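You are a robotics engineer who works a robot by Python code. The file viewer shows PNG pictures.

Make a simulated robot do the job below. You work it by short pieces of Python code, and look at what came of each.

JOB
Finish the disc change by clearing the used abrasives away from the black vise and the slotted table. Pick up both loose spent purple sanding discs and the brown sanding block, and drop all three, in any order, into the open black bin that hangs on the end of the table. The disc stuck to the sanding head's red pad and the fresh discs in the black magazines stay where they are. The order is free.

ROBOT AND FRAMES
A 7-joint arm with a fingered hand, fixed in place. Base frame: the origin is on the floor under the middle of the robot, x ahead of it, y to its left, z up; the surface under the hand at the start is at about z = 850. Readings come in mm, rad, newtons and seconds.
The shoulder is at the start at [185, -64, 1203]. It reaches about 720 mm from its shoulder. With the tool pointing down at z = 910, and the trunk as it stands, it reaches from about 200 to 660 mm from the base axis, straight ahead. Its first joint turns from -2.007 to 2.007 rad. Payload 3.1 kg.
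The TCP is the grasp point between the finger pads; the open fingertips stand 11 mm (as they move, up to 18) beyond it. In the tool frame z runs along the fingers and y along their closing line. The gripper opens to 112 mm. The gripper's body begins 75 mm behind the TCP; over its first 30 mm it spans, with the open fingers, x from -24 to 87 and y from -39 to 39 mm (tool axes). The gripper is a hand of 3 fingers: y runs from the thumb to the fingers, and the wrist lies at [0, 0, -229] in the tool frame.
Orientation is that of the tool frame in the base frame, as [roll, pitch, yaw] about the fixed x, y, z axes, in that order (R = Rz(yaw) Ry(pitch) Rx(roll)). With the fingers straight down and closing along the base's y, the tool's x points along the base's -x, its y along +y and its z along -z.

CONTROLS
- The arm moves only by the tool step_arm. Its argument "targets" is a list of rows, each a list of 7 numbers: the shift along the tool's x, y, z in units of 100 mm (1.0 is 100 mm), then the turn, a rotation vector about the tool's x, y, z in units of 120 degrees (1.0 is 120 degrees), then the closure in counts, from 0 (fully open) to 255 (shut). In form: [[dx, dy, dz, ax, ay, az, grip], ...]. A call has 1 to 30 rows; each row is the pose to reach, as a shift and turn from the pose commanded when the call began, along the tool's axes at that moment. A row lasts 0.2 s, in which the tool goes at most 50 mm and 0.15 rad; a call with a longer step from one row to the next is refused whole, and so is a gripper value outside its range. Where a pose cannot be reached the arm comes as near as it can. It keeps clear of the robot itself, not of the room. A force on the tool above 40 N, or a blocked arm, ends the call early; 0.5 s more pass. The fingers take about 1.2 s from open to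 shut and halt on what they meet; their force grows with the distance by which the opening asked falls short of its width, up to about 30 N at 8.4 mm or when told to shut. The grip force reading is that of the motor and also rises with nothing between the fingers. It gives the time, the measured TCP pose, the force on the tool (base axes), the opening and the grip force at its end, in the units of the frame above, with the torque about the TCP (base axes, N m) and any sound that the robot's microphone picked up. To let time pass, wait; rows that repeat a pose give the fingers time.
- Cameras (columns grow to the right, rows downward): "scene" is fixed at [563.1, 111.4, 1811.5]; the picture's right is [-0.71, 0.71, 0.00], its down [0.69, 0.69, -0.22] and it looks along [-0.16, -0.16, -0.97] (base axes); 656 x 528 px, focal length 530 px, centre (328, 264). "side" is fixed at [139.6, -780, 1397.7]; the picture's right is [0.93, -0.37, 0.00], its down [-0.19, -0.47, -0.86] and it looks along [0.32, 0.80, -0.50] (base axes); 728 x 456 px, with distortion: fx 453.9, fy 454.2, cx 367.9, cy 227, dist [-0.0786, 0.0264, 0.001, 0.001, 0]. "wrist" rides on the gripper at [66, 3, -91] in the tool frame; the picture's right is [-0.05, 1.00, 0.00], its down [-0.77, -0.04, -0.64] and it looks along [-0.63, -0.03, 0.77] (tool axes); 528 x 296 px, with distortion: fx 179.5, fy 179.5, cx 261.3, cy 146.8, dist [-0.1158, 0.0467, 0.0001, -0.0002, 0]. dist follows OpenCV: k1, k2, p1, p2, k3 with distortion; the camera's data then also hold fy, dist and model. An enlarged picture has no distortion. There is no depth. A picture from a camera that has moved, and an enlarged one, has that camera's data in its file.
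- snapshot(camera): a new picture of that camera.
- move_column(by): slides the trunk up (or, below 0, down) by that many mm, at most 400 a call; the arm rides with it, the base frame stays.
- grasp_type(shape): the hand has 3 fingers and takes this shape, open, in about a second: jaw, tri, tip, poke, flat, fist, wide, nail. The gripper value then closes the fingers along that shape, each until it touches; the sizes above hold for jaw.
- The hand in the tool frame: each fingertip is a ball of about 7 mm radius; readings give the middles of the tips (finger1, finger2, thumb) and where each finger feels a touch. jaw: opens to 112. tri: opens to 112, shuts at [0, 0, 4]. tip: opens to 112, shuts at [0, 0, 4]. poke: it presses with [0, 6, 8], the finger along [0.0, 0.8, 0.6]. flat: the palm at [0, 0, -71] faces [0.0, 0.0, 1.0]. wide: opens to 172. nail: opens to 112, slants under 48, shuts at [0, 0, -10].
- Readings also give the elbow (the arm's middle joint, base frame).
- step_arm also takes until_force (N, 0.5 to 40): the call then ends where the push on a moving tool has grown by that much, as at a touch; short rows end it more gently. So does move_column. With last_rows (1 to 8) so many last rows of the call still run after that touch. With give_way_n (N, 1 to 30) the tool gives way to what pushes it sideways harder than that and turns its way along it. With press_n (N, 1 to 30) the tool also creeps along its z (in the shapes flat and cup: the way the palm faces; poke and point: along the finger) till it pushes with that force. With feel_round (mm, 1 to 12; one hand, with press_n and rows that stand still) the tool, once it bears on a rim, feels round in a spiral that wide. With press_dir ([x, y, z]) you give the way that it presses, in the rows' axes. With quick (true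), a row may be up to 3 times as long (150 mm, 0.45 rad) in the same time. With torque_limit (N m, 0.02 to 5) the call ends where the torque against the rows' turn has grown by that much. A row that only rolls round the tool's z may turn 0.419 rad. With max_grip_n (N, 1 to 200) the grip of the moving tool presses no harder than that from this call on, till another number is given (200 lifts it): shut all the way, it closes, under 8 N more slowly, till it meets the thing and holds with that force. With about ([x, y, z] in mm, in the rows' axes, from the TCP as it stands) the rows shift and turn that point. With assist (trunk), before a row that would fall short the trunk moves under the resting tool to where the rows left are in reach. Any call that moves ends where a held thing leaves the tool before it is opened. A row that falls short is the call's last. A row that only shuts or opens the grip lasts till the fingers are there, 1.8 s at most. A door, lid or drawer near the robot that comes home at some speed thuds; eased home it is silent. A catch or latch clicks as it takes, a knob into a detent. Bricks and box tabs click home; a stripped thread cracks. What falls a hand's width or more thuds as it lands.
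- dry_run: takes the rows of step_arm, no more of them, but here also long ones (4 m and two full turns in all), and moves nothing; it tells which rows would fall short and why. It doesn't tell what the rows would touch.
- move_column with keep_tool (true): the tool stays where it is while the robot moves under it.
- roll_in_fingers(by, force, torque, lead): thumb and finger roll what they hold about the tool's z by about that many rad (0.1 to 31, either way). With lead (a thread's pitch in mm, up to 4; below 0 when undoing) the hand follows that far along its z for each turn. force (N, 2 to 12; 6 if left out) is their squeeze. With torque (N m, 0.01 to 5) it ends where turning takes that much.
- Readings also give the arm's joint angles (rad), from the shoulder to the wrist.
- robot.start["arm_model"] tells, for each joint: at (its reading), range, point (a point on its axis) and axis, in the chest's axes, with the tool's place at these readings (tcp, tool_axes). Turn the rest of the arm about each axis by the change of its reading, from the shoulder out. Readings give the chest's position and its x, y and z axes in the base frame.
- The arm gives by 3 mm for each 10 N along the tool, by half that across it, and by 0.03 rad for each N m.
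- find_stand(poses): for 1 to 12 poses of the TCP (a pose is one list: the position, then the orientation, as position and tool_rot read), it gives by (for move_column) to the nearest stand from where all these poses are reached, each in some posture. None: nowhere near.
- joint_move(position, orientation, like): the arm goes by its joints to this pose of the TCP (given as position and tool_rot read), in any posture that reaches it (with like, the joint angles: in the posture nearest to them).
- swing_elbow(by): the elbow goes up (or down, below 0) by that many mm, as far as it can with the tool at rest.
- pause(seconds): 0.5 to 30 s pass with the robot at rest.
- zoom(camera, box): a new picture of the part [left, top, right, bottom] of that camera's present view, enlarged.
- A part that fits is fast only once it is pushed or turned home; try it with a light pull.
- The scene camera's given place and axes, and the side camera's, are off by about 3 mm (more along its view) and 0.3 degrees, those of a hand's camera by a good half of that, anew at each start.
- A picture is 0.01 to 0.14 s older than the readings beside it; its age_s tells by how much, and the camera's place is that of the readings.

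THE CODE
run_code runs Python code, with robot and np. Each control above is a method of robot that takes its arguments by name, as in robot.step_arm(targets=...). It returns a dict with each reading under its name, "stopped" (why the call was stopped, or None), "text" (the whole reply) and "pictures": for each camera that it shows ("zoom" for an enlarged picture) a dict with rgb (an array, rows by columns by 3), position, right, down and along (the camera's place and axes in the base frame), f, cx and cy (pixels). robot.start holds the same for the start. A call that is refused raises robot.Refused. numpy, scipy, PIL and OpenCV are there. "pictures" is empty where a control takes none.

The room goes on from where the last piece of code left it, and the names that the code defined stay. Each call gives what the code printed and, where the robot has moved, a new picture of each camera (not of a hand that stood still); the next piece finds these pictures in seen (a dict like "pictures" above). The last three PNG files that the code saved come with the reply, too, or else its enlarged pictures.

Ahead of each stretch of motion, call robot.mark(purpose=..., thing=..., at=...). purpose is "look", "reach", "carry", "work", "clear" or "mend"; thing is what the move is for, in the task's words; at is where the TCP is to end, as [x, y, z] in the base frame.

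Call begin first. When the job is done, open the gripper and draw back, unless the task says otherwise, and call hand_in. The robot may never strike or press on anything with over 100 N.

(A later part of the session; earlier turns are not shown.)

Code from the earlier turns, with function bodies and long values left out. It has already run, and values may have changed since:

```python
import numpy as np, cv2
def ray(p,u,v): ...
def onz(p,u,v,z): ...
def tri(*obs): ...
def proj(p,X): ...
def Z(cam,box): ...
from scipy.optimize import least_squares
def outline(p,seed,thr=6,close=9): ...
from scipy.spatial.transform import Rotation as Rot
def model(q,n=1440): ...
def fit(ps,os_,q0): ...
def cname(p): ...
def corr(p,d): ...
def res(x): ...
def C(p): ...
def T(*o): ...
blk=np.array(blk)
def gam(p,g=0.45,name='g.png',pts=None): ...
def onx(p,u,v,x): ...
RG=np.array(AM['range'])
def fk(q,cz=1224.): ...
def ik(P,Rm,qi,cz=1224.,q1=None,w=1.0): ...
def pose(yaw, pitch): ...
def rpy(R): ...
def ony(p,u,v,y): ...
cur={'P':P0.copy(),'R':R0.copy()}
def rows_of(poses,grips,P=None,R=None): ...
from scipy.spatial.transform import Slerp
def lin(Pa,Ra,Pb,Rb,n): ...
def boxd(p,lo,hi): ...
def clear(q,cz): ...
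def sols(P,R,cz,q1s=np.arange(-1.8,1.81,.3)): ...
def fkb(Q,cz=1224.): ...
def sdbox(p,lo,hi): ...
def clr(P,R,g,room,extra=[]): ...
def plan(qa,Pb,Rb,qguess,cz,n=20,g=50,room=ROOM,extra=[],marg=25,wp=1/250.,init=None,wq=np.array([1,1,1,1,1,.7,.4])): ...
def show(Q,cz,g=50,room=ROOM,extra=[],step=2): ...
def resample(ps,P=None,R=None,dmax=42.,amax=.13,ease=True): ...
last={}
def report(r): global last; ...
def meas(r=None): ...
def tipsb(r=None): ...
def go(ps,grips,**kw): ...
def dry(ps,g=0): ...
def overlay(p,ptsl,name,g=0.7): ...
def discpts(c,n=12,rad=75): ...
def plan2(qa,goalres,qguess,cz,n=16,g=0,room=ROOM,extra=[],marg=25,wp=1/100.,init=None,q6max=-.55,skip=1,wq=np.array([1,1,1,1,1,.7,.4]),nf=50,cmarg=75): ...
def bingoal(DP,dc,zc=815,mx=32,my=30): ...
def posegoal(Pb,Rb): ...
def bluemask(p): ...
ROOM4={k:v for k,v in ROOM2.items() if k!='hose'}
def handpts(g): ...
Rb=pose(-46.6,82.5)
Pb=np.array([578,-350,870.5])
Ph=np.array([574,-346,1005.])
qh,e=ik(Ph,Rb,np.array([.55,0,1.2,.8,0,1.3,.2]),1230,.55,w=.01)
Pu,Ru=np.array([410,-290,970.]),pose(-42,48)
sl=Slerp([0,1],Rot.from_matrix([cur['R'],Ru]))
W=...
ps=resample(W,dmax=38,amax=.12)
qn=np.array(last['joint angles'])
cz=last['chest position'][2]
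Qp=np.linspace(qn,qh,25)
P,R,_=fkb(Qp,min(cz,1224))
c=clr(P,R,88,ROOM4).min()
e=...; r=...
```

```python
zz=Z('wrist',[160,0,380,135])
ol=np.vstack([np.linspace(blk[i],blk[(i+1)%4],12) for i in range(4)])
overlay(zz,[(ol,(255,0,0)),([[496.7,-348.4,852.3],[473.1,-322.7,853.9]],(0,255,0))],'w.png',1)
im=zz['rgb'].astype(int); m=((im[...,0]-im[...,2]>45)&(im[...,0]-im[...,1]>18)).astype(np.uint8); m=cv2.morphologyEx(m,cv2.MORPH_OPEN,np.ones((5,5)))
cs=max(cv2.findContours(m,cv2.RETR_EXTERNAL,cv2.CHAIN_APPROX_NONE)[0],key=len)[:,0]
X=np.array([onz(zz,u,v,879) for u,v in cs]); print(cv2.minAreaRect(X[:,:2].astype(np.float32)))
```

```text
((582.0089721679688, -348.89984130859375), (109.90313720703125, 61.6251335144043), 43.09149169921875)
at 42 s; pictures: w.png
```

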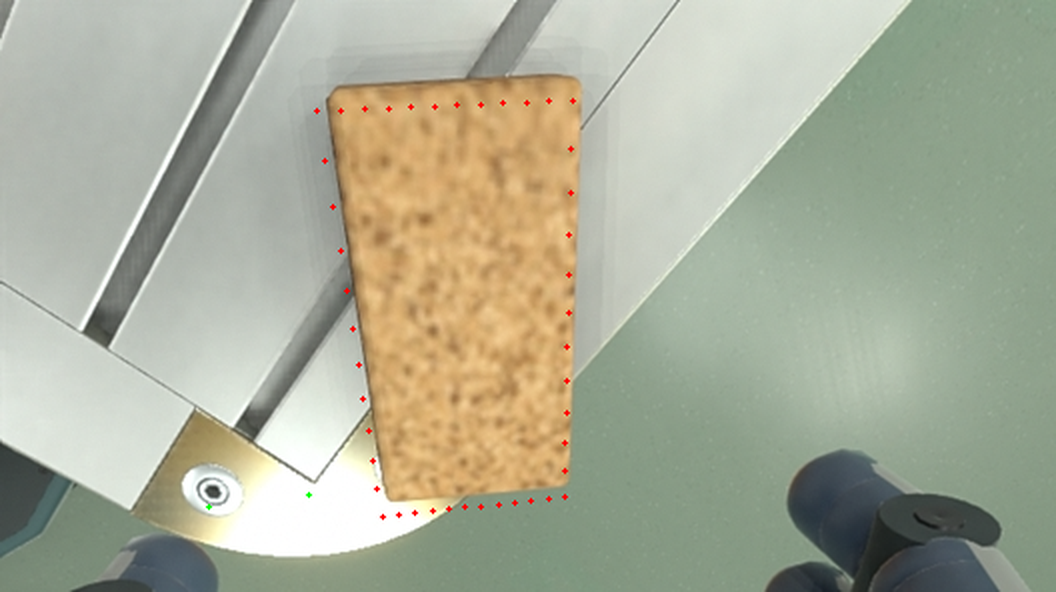

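```python
Pb=np.array([580,-349.5,870.5])
robot.mark(purpose='reach',thing='brown sanding block',at=Pb.tolist())
r=robot.move_column(by=-108); report(r); cur['P']=cur['P']+[0,0,-108]
print(meas()[0]-cur['P'],tipsb())
print(dry([(Pb,Rb)],55))
zs=Z('side',[460,270,580,370]); overlay(zs,[(tipsb(),(255,255,0)),(ol,(255,0,0))],'s.png',1)
```

```text
{'stopped': None, 'clock': 44.4, 'position': [575.4, -345.9, 897.8], 'tool_rot': [3.013, 0.0, 0.761], 'contact_force': [-0.6, 0.5, -0.3], 'finger_gap': 87.5, 'gripper_force': 0.1, 'fingertips': [[10.4, 50.1, 4.6], [-10.0, 49.5, 5.0], [0.3, -51.7, 3.0]], 'joint angles': [0.538, 0.058, 1.173, 0.848, -0.033, 0.993, 0.232], 'chest position': [2.4, -0.3, 1134.6]}
['ft_torque: [0.01, 0.02, -0.03]']
[1.4 0.1 0.8] [[ 617.6  -375.14  899.66]
 [ 602.46 -388.81  899.19]
 [ 540.52 -308.84  888.19]]
every row is in reach
fingertips at the last pose, as now bent (base frame): [[622.0, -379.0, 872.0], [607.0, -393.0, 872.0], [545.0, -312.0, 861.0]]
at 44 s; pictures: scene, wrist, side, s.png
```

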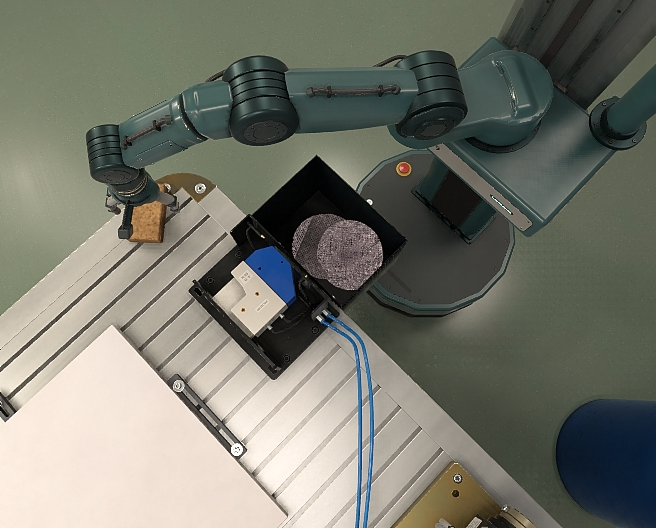

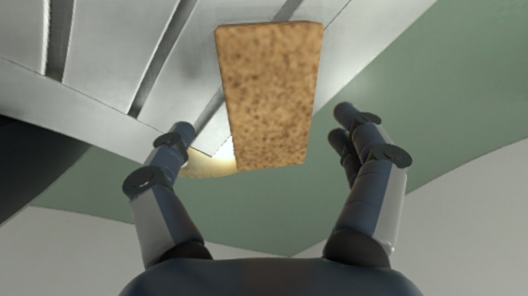

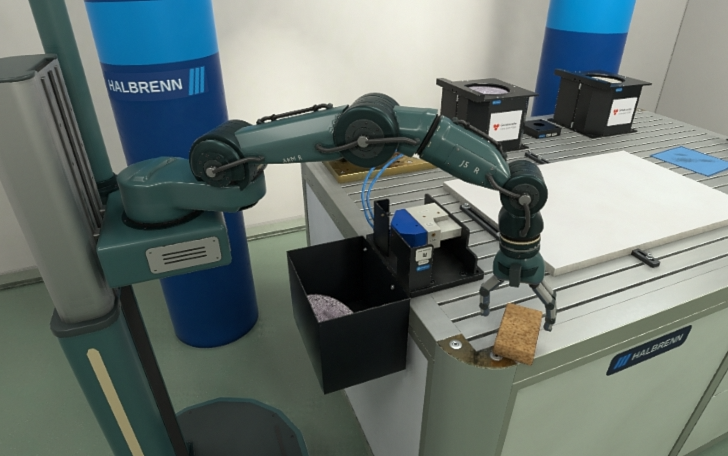

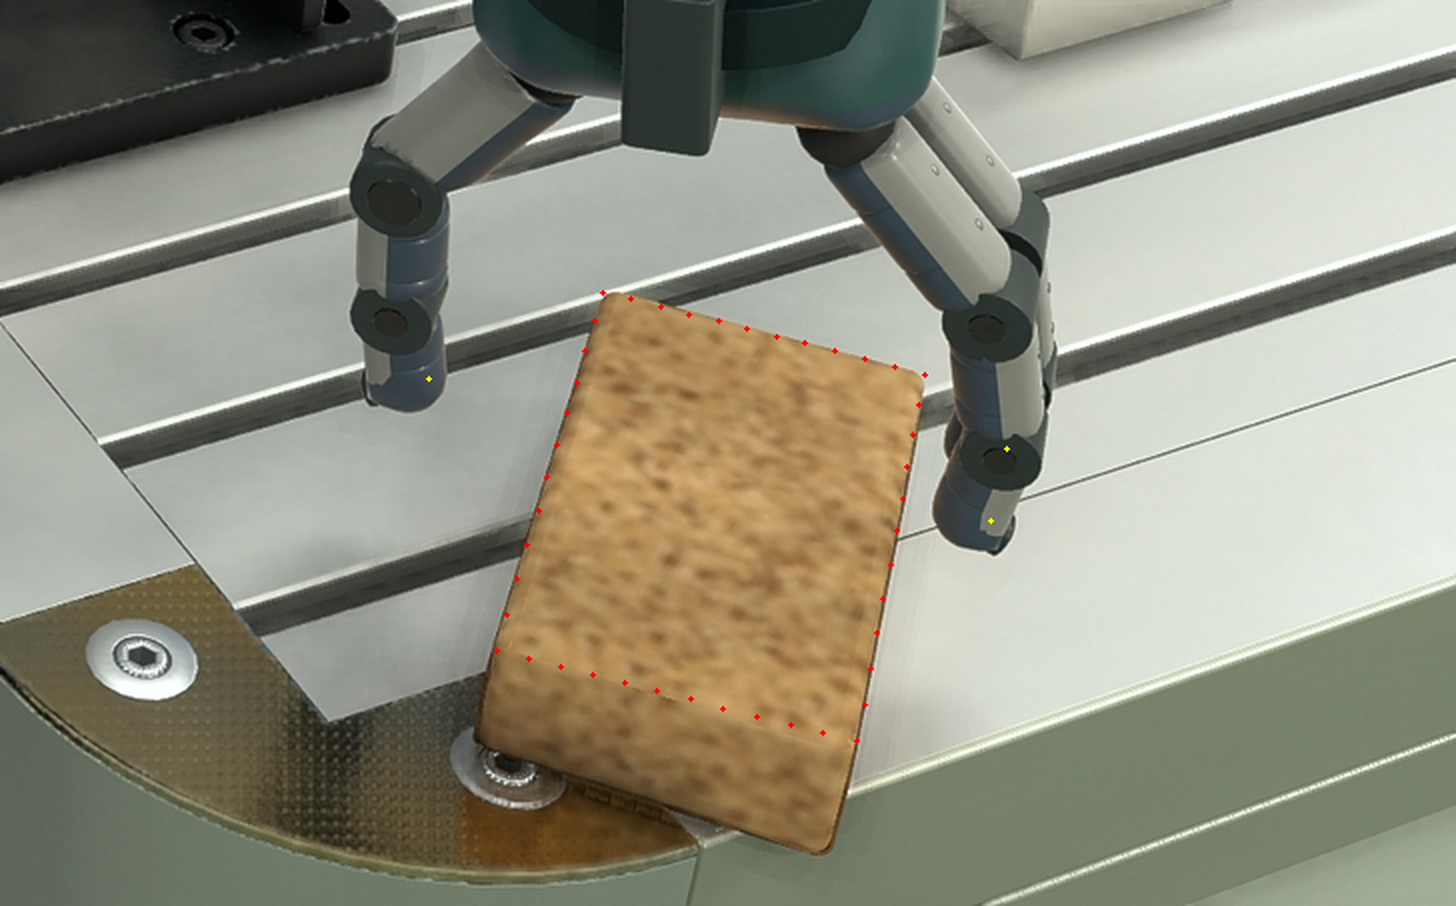

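```python
Pb=np.array([579.5,-349.5,869.5]); Pa=cur['P'].copy()
robot.mark(purpose='reach',thing='brown sanding block',at=Pb.tolist())
ps=[(Pa+(Pb-Pa)*t,Rb) for t in(.4,.75,.93,1)]+[(Pb,Rb)]*2
r=go(ps,[55,55,55,55,255,255])
zs=Z('side',[460,270,580,370]); overlay(zs,[(tipsb(),(255,255,0)),(ol,(255,0,0))],'s.png',1)
```

```text
{'stopped': None, 'clock': 47.5, 'position': [581.1, -348.5, 869.2], 'tool_rot': [3.015, 0.002, 0.761], 'contact_force': [0.9, 0.7, -0.1], 'finger_gap': 55.3, 'gripper_force': 30.5, 'fingertips': [[9.8, 33.2, 4.3], [-10.0, 32.8, 3.7], [-0.2, -37.0, 3.4]], 'joint angles': [0.546, 0.045, 1.309, 0.698, -0.033, 1.009, 0.236], 'chest position': [2.5, -0.4, 1134.6]}
['mean force: [-0.07, 0.32, -0.03]', 'ft_torque: [0.03, 0.0, 0.0]', 'touch: [[9.4, 28.4, 3.7], [-11.2, 28.6, 4.5], [0.5, -33.3, 5.0]]', "joints allow a turn about the tool's z of: [2.793, -3.316]"]
err [ 1.6  1.  -0.3] [0.1  0.25 0.2 ] tips [[611.3, -366.0, 869.1], [596.6, -379.3, 869.7], [555.9, -322.4, 861.2]]
at 48 s; pictures: scene, wrist, side, s.png
```

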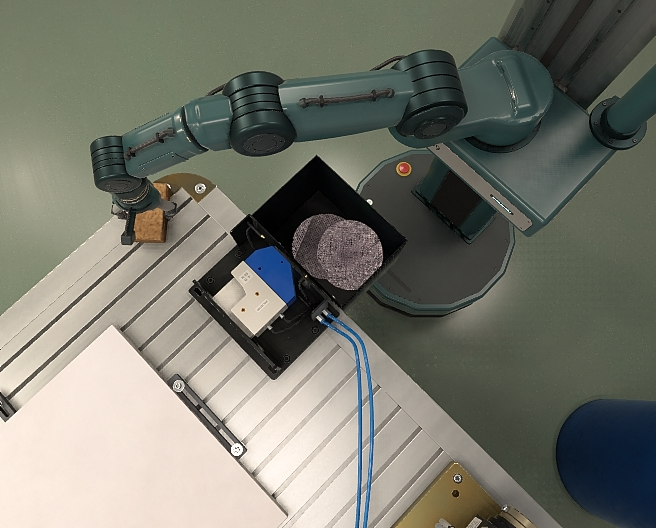

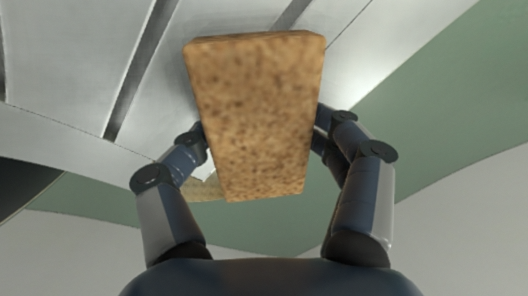

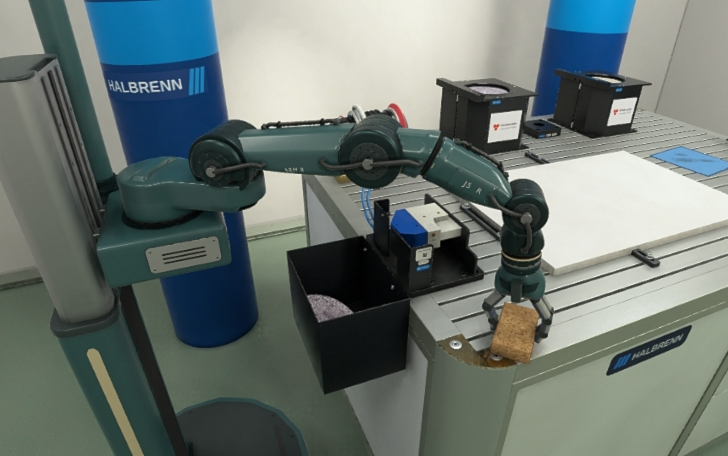

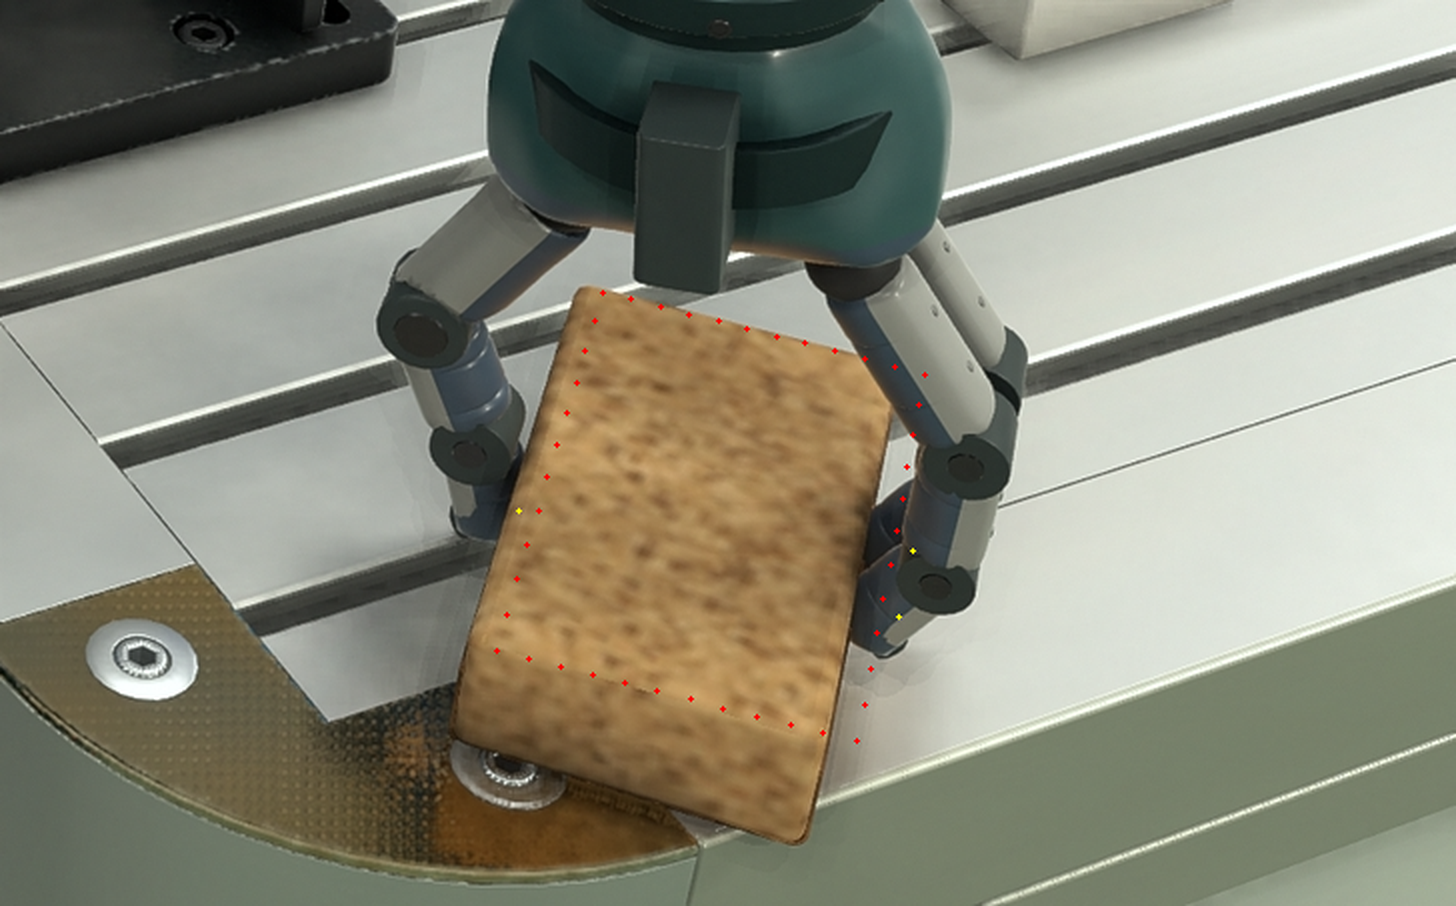

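```python
zb1=Z('scene',[255,170,415,320]); zb2=Z('side',[280,240,420,340])
h1=outline(zb1,(370,300),thr=1)
im=zb1['rgb'].copy(); gam(zb1,.7,'b1.png'); gam(zb2,.6,'b2.png')
```

```text
at 48 s; pictures: b1.png, b2.png
```

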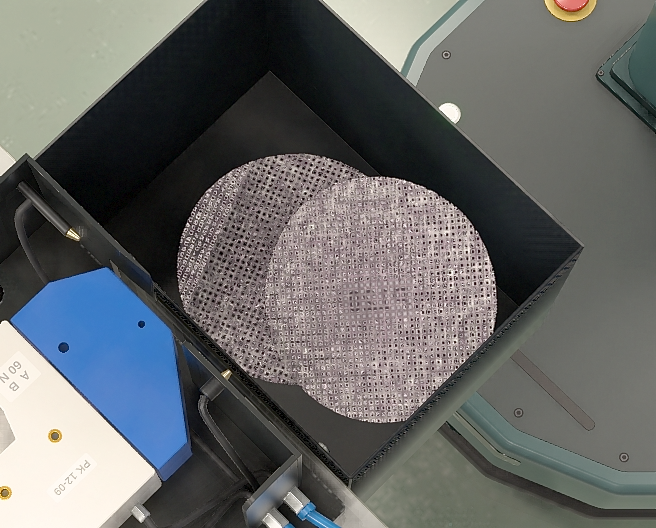

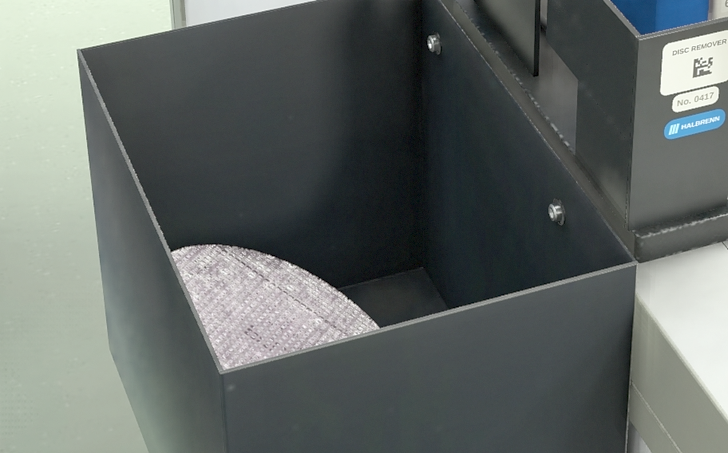

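```python
qn=np.array(last['joint angles']); cz=last['chest position'][2]
BP=np.array([[x,y-2,z+3] for x in(-55,0,55) for y in(-31,31) for z in(-15,16)],float); EXB=[(tuple(p),2) for p in BP]
ROOM5={k:v for k,v in ROOM4.items() if k!='block'}; ROOM5['d2']=([275,-70,687],[447,33,770])
def handpts(g):
    h=g/2+7; k=33+g*.23
    return [((10,h,4),8),((-10,h,4),8),((0,-h,3),8),((10,k,-38),11),((-10,k,-38),11),((0,-k-3,-40),12),((0,0,-90),42),((66,3,-91),25),((-45,0,-105),22),((0,0,-150),50),((0,0,-229),60)]
def bgoal(P,R,q):
    X=P+BP@R.T
    return np.r_[np.r_[np.maximum(0,275+28-X[:,0]),np.maximum(0,X[:,0]-447+28),np.maximum(0,-199+25-X[:,1]),np.maximum(0,X[:,1]+50),2*max(0,P[2]-800)]*.05]
W=[([570,-345,895],Rb),([510,-320,925],pose(-38,86)),([420,-255,932],pose(-22,90)),([372,-175,922],pose(-10,92)),([362,-125,885],pose(-5,92)),([360,-115,800],pose(-5,92))]
W=[(np.array(p,float),r) for p,r in W]
ini=resample(W,dmax=34,amax=.12,ease=False); q=qn.copy(); Q0=[]
for p,r in ini: q,e=ik(p,r,q,cz); Q0.append(q)
Q0=np.array(Q0); _=show(Q0,cz,75,ROOM5,EXB,step=1)
print(dry(resample(W,dmax=34),255))
```

```text
0 [ 566. -343.  897.] [ 0.09 -0.09 -0.99] [ 0.54  0.07  1.14  0.93 -0.03  0.95  0.22] 20
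1 [ 539. -332.  911.] [ 0.07 -0.07 -1.  ] [ 0.54  0.08  0.98  1.19 -0.02  0.87  0.13] 34
2 [ 512. -321.  924.] [ 0.06 -0.04 -1.  ] [ 0.56  0.08  0.85  1.39 -0.    0.83  0.03] 49
3 [ 486. -302.  927.] [ 0.04 -0.03 -1.  ] [ 0.56  0.07  0.74  1.6  -0.    0.76 -0.05] 51
4 [ 459. -283.  929.] [ 0.03 -0.02 -1.  ] [ 0.57  0.07  0.64  1.78  0.    0.7  -0.13] 32
5 [ 433. -265.  931.] [ 0.01 -0.01 -1.  ] [ 0.58  0.06  0.54  1.94 -0.    0.65 -0.21] 29
6 [ 412. -241.  930.] [-0.01  0.   -1.  ] [ 0.57  0.04  0.46  2.1  -0.01  0.59 -0.26] 13
7 [ 395. -214.  927.] [-0.02  0.   -1.  ] [ 0.55  0.02  0.4   2.24 -0.01  0.52 -0.28] 13
8 [ 379. -186.  923.] [-0.03  0.01 -1.  ] [ 0.53 -0.    0.35  2.37 -0.02  0.45 -0.3 ] 11
9 [ 369. -160.  911.] [-0.03  0.01 -1.  ] [ 0.49 -0.02  0.35  2.47 -0.03  0.35 -0.28] 21
10 [ 364. -134.  892.] [-0.03  0.   -1.  ] [ 0.43 -0.04  0.41  2.54 -0.05  0.22 -0.24] 6
11 [ 362. -123.  864.] [-0.03  0.   -1.  ] [ 0.41 -0.06  0.55  2.56 -0.14  0.07 -0.13] 17
12 [ 361. -119.  832.] [-0.03  0.   -1.  ] [ 0.47 -0.17  0.72  2.52  0.13 -0.06 -0.34] 21
13 [ 360. -115.  800.] [-0.03  0.   -1.  ] [ 0.44 -0.15  0.89  2.46  0.05 -0.17 -0.26] 8
every row is in reach
fingertips at the last pose, as now bent (base frame): [[394.0, -108.0, 795.0], [392.0, -128.0, 795.0], [323.0, -112.0, 798.0]]
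at 48 s; pictures: scene, wrist, side
```

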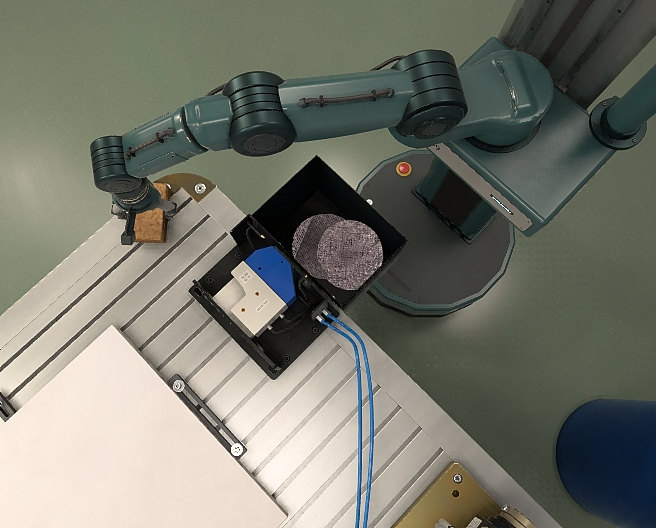

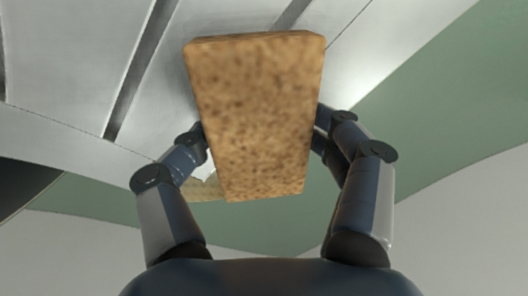

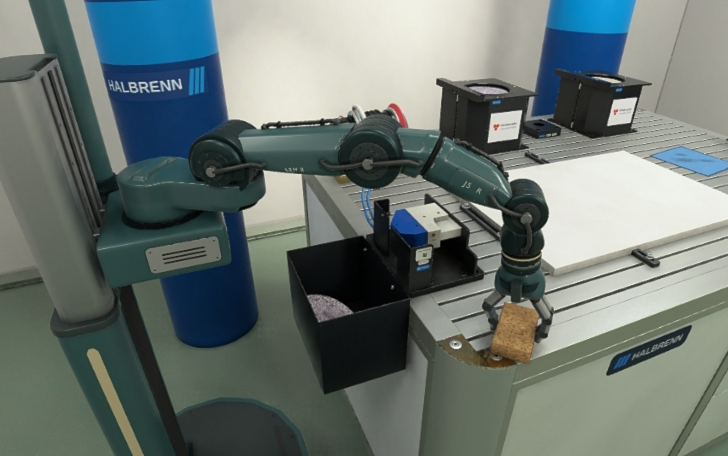

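```python
def plan3(qa,goalres,cz,init,g,room,extra,marg,q6min,skip=1,wp=1/100.,wq=np.array([1,1,1,1,1,.7,.4]),nf=60):
    n=len(init); mg=np.minimum(1,np.arange(n+1)/(skip+1.))[:,None]*marg
    def res(x):
        Q=np.vstack([qa,x.reshape(-1,7)]); P,R,pts=fkb(Q,cz); r=[]
        r.append((np.diff(Q,axis=0)*wq).ravel()); r.append(np.diff(P,axis=0).ravel()*wp)
        r.append(2*Rot.from_matrix(R[1:]@R[:-1].transpose(0,2,1)).as_rotvec().ravel())
        r.append(np.diff(P,2,axis=0).ravel()*wp*2); r.append(goalres(P[-1],R[-1],Q[-1]))
        r.append(np.minimum(0,clr(P,R,g,room,extra)-mg)[1:].ravel()*.04)
        r.append(np.maximum(0,np.maximum(RG[:,0]+.15-Q,Q-RG[:,1]+.15)).ravel()*3)
        r.append(np.minimum(0,Q[:,5]-q6min)*3); r.append((Q[:,0]-.55)*.3); r.append(Q[:,4]*.3)
        return np.concatenate(r)
    s=least_squares(res,init.ravel(),max_nfev=nf); return s.x.reshape(-1,7),s.cost
def bgoal(P,R,q):
    X=P+BP@R.T
    return np.r_[np.maximum(0,275+28-X[:,0]),np.maximum(0,X[:,0]-447+28),np.maximum(0,-199+25-X[:,1]),np.maximum(0,X[:,1]+50),3*max(0,P[2]-818)]*.05
W=[([570,-345,900],Rb),([505,-325,928],pose(-38,88)),([410,-270,935],pose(-25,96)),([362,-185,930],pose(-18,103)),([352,-120,900],pose(-15,106)),([350,-112,818],pose(-15,106))]
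W=[(np.array(p,float),r) for p,r in W]
ini=resample(W,dmax=32,amax=.12,ease=False); q=qn.copy(); Q0=[]
for p,r in ini: q,e=ik(p,r,q,cz); Q0.append(q)
Q,c=plan3(qn,bgoal,cz,np.array(Q0),72,ROOM5,EXB,24,.38); print(c)
pp=show(Q,cz,72,ROOM5,EXB,step=1); X=pp[-1][0]+BP@pp[-1][1].T; print(X.min(0),X.max(0),pp[-1][1])
path=[(cur['P']+[-4,2,16],Rb)]+pp[1:]
ps=resample(path,dmax=32,amax=.11); print(len(ps),dry(ps,255))
```

```text
1.183389623456818
0 [ 552. -336.  886.] [ 0.03 -0.03 -1.  ] [ 0.55  0.06  1.17  0.9  -0.01  1.02  0.17] 11
1 [ 524. -323.  898.] [-0.02  0.01 -1.  ] [ 0.55  0.08  1.05  1.1  -0.01  1.01  0.11] 24
2 [ 495. -310.  907.] [-0.06  0.04 -1.  ] [ 0.55  0.1   0.95  1.28 -0.01  0.99  0.06] 31
3 [ 467. -295.  914.] [-0.1   0.07 -0.99] [ 0.54  0.11  0.85  1.44 -0.01  0.97  0.02] 37
4 [ 440. -280.  920.] [-0.14  0.09 -0.99] [ 0.54  0.12  0.76  1.6  -0.02  0.95 -0.03] 29
5 [ 414. -262.  926.] [-0.17  0.11 -0.98] [ 0.54  0.13  0.67  1.75 -0.02  0.92 -0.07] 34
6 [ 392. -241.  930.] [-0.2   0.13 -0.97] [ 0.53  0.14  0.59  1.89 -0.03  0.9  -0.09] 23
7 [ 375. -215.  933.] [-0.22  0.15 -0.96] [ 0.5   0.14  0.52  2.02 -0.02  0.87 -0.13] 22
8 [ 366. -188.  934.] [-0.23  0.16 -0.96] [ 0.47  0.13  0.47  2.12 -0.    0.84 -0.14] 26
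9 [ 361. -161.  931.] [-0.24  0.17 -0.96] [ 0.43  0.13  0.44  2.2   0.02  0.8  -0.15] 24
10 [ 358. -137.  923.] [-0.25  0.17 -0.95] [ 0.38  0.12  0.44  2.27  0.05  0.73 -0.15] 21
11 [ 355. -119.  903.] [-0.24  0.21 -0.95] [ 0.36  0.14  0.51  2.3   0.11  0.65 -0.25] 22
12 [ 354. -112.  878.] [-0.23  0.22 -0.95] [ 0.33  0.17  0.61  2.31  0.16  0.54 -0.34] 23
13 [ 352. -111.  849.] [-0.22  0.23 -0.95] [ 0.32  0.2   0.73  2.3   0.22  0.43 -0.45] 23
14 [ 351. -113.  818.] [-0.21  0.23 -0.95] [ 0.3   0.24  0.87  2.25  0.28  0.34 -0.57] 21
[ 301.8  -173.91  783.27] [395.82 -48.96 847.78] [[ 0.27  0.94 -0.21]
 [ 0.95 -0.22  0.23]
 [ 0.17 -0.26 -0.95]]
16 every row is in reach
fingertips at the last pose, as now bent (base frame): [[384.0, -109.0, 808.0], [379.0, -128.0, 804.0], [316.0, -104.0, 825.0]]
at 48 s; pictures: scene, wrist, side
```

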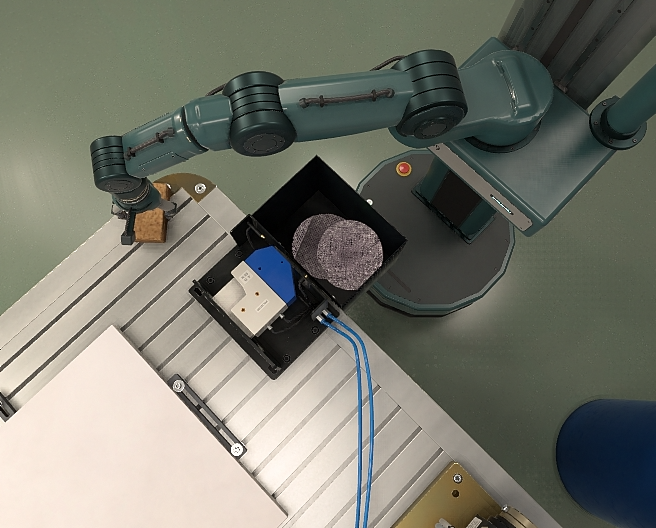

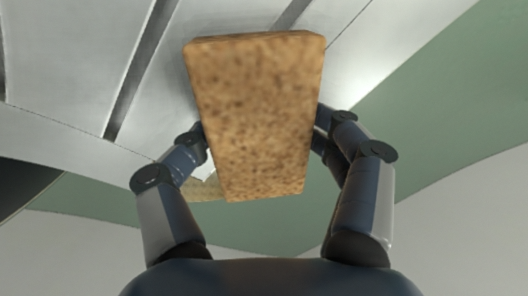

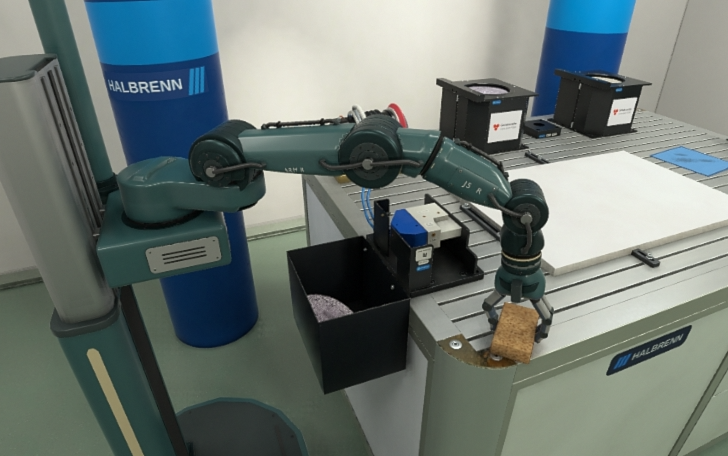

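```python
path=[(cur['P']+[-4,2,16],Rb),(pp[1][0]+[10,-4,8],pp[1][1]),(pp[2][0]+[0,0,6],pp[2][1]),(pp[3][0]+[0,0,4],pp[3][1])]+pp[4:]
ps=resample(path,dmax=31,amax=.11)
robot.mark(purpose='carry',thing='brown sanding block',at=pp[-1][0].tolist())
r=go(ps,255)
```

```text
{'stopped': None, 'clock': 51.9, 'position': [352.2, -112.8, 818.0], 'tool_rot': [-2.874, -0.174, 1.293], 'contact_force': [0.0, 0.2, -0.4], 'finger_gap': 54.4, 'gripper_force': 29.9, 'fingertips': [[9.8, 33.2, 4.3], [-10.0, 32.8, 3.7], [-0.2, -37.0, 3.4]], 'joint angles': [0.405, 0.082, 0.859, 2.269, 0.346, 0.33, -0.579], 'chest position': [1.8, -0.3, 1134.7]}
['ft_torque: [-0.02, 0.0, -0.03]', 'touch: [[10.3, 28.7, 4.1], [-9.9, 29.1, 4.5], [0.3, -33.2, 3.0]]', "joints allow a turn about the tool's z of: [3.491, -2.443]"]
err [ 0.78 -0.12 -0.34] [ 0.03  0.18 -0.23] tips [[385.2, -109.8, 807.0], [379.6, -128.6, 804.2], [316.7, -104.0, 824.4]]
at 52 s; pictures: scene, wrist, side
```

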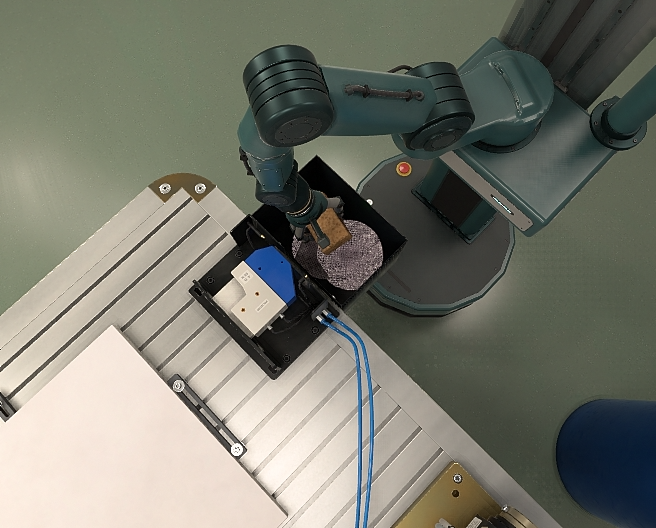

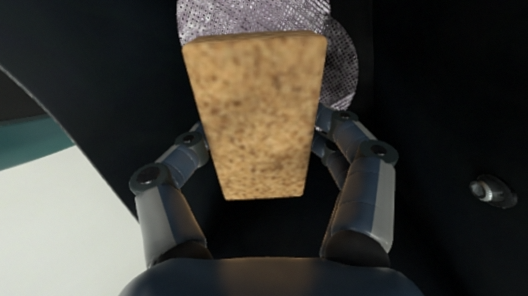

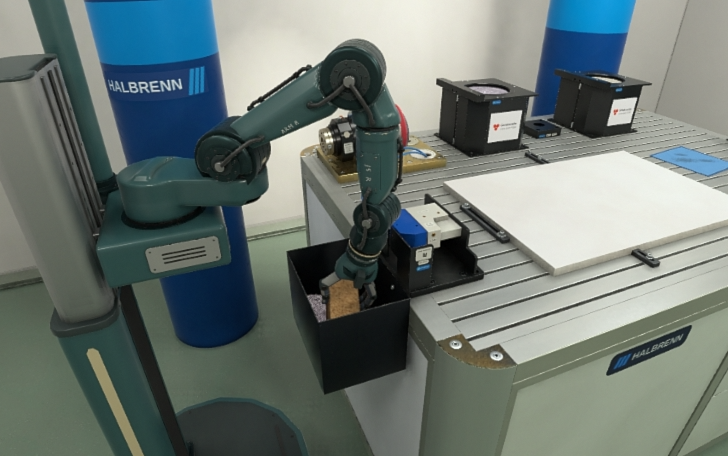

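```python
Rc=cur['R']; Pc=cur['P'].copy()
W=[(np.array([354,-113,875.]),Rc),(np.array([358,-128,935.]),Rc),(np.array([366,-160,1010.]),Rc)]
up=resample(W,dmax=36)
ps=[(Pc,Rc)]*2+up; gr=[78,78]+[78 if p[2]<905 else (35 if p[2]<945 else 0) for p,_ in up]
print(clr(np.array([p for p,_ in up]),np.array([r for _,r in up]),112,ROOM5).min(-1),gr)
tx=dry(ps,78); print(tx)
if tx.startswith('every'):
    robot.mark(purpose='clear',thing='brown sanding block',at=W[-1][0].tolist())
    r=go(ps,gr)
    zb1=Z('scene',[255,150,415,320]); gam(zb1,.7,'b1.png'); zb2=Z('side',[270,180,500,400]); gam(zb2,.8,'b2.png'); zb3=Z('side',[300,55,660,200]); gam(zb3,1,'b3.png')
```

```text
[ 9.44 18.53 19.87 17.29 21.48 23.1  29.17] [78, 78, 78, 78, 35, 35, 0, 0, 0]
every row is in reach
fingertips at the last pose, as now bent (base frame): [[399.0, -157.0, 999.0], [394.0, -176.0, 996.0], [331.0, -151.0, 1017.0]]
{'stopped': None, 'clock': 55.2, 'position': [366.9, -159.9, 1011.1], 'tool_rot': [-2.875, -0.174, 1.292], 'contact_force': [0.1, -0.7, -0.3], 'finger_gap': 111.7, 'gripper_force': 0.1, 'fingertips': [[9.7, 63.0, 5.6], [-10.2, 63.1, 4.7], [0.2, -62.8, 4.5]], 'joint angles': [0.49, 0.079, 0.213, 2.1, 0.094, 1.136, -0.368], 'chest position': [1.3, -0.3, 1134.7]}
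['ft_torque: [0.02, -0.01, 0.01]', "joints allow a turn about the tool's z of: [3.491, -2.793]"]
err [0.9 0.1 1.1] [ 0.01  0.12 -0.29] tips [[427.6, -163.4, 991.1], [422.5, -182.4, 988.5], [307.0, -144.7, 1023.2]]
at 55 s; pictures: scene, wrist, side, b1.png, b2.png, b3.png
```

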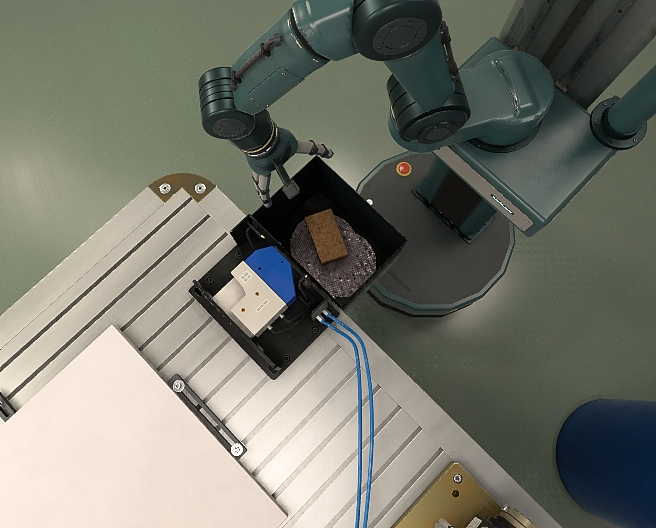

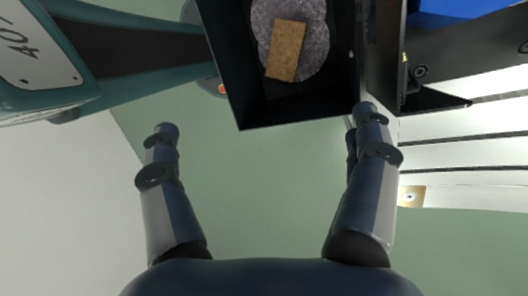

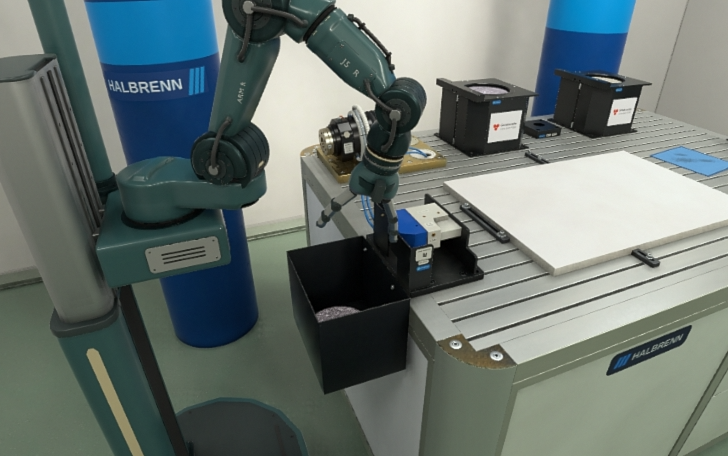

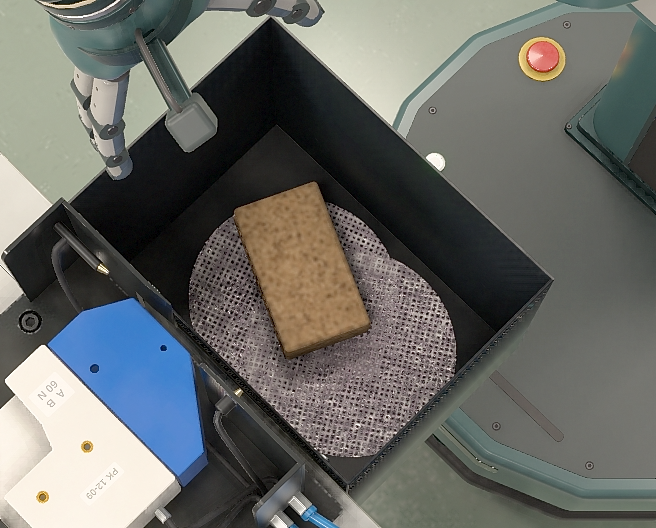

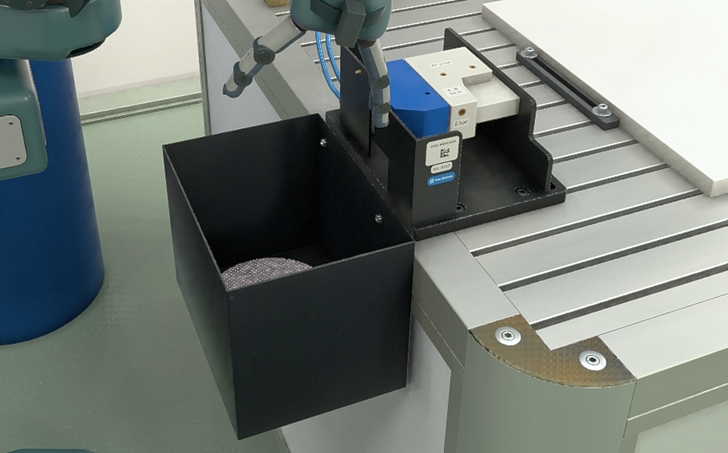

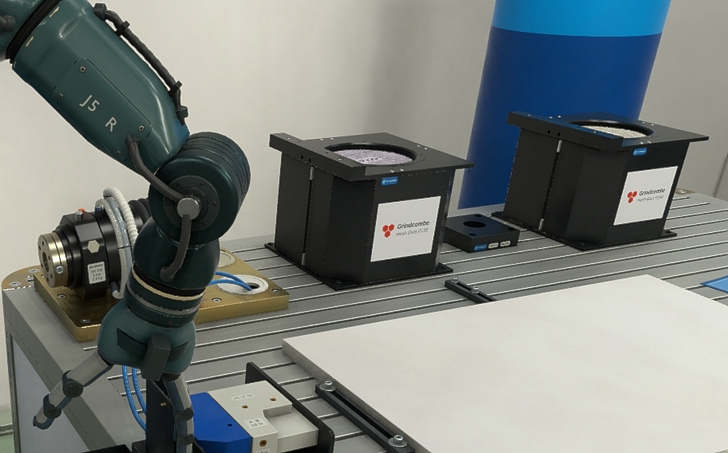

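Request:
hand_in()

```text
Handed in.
```

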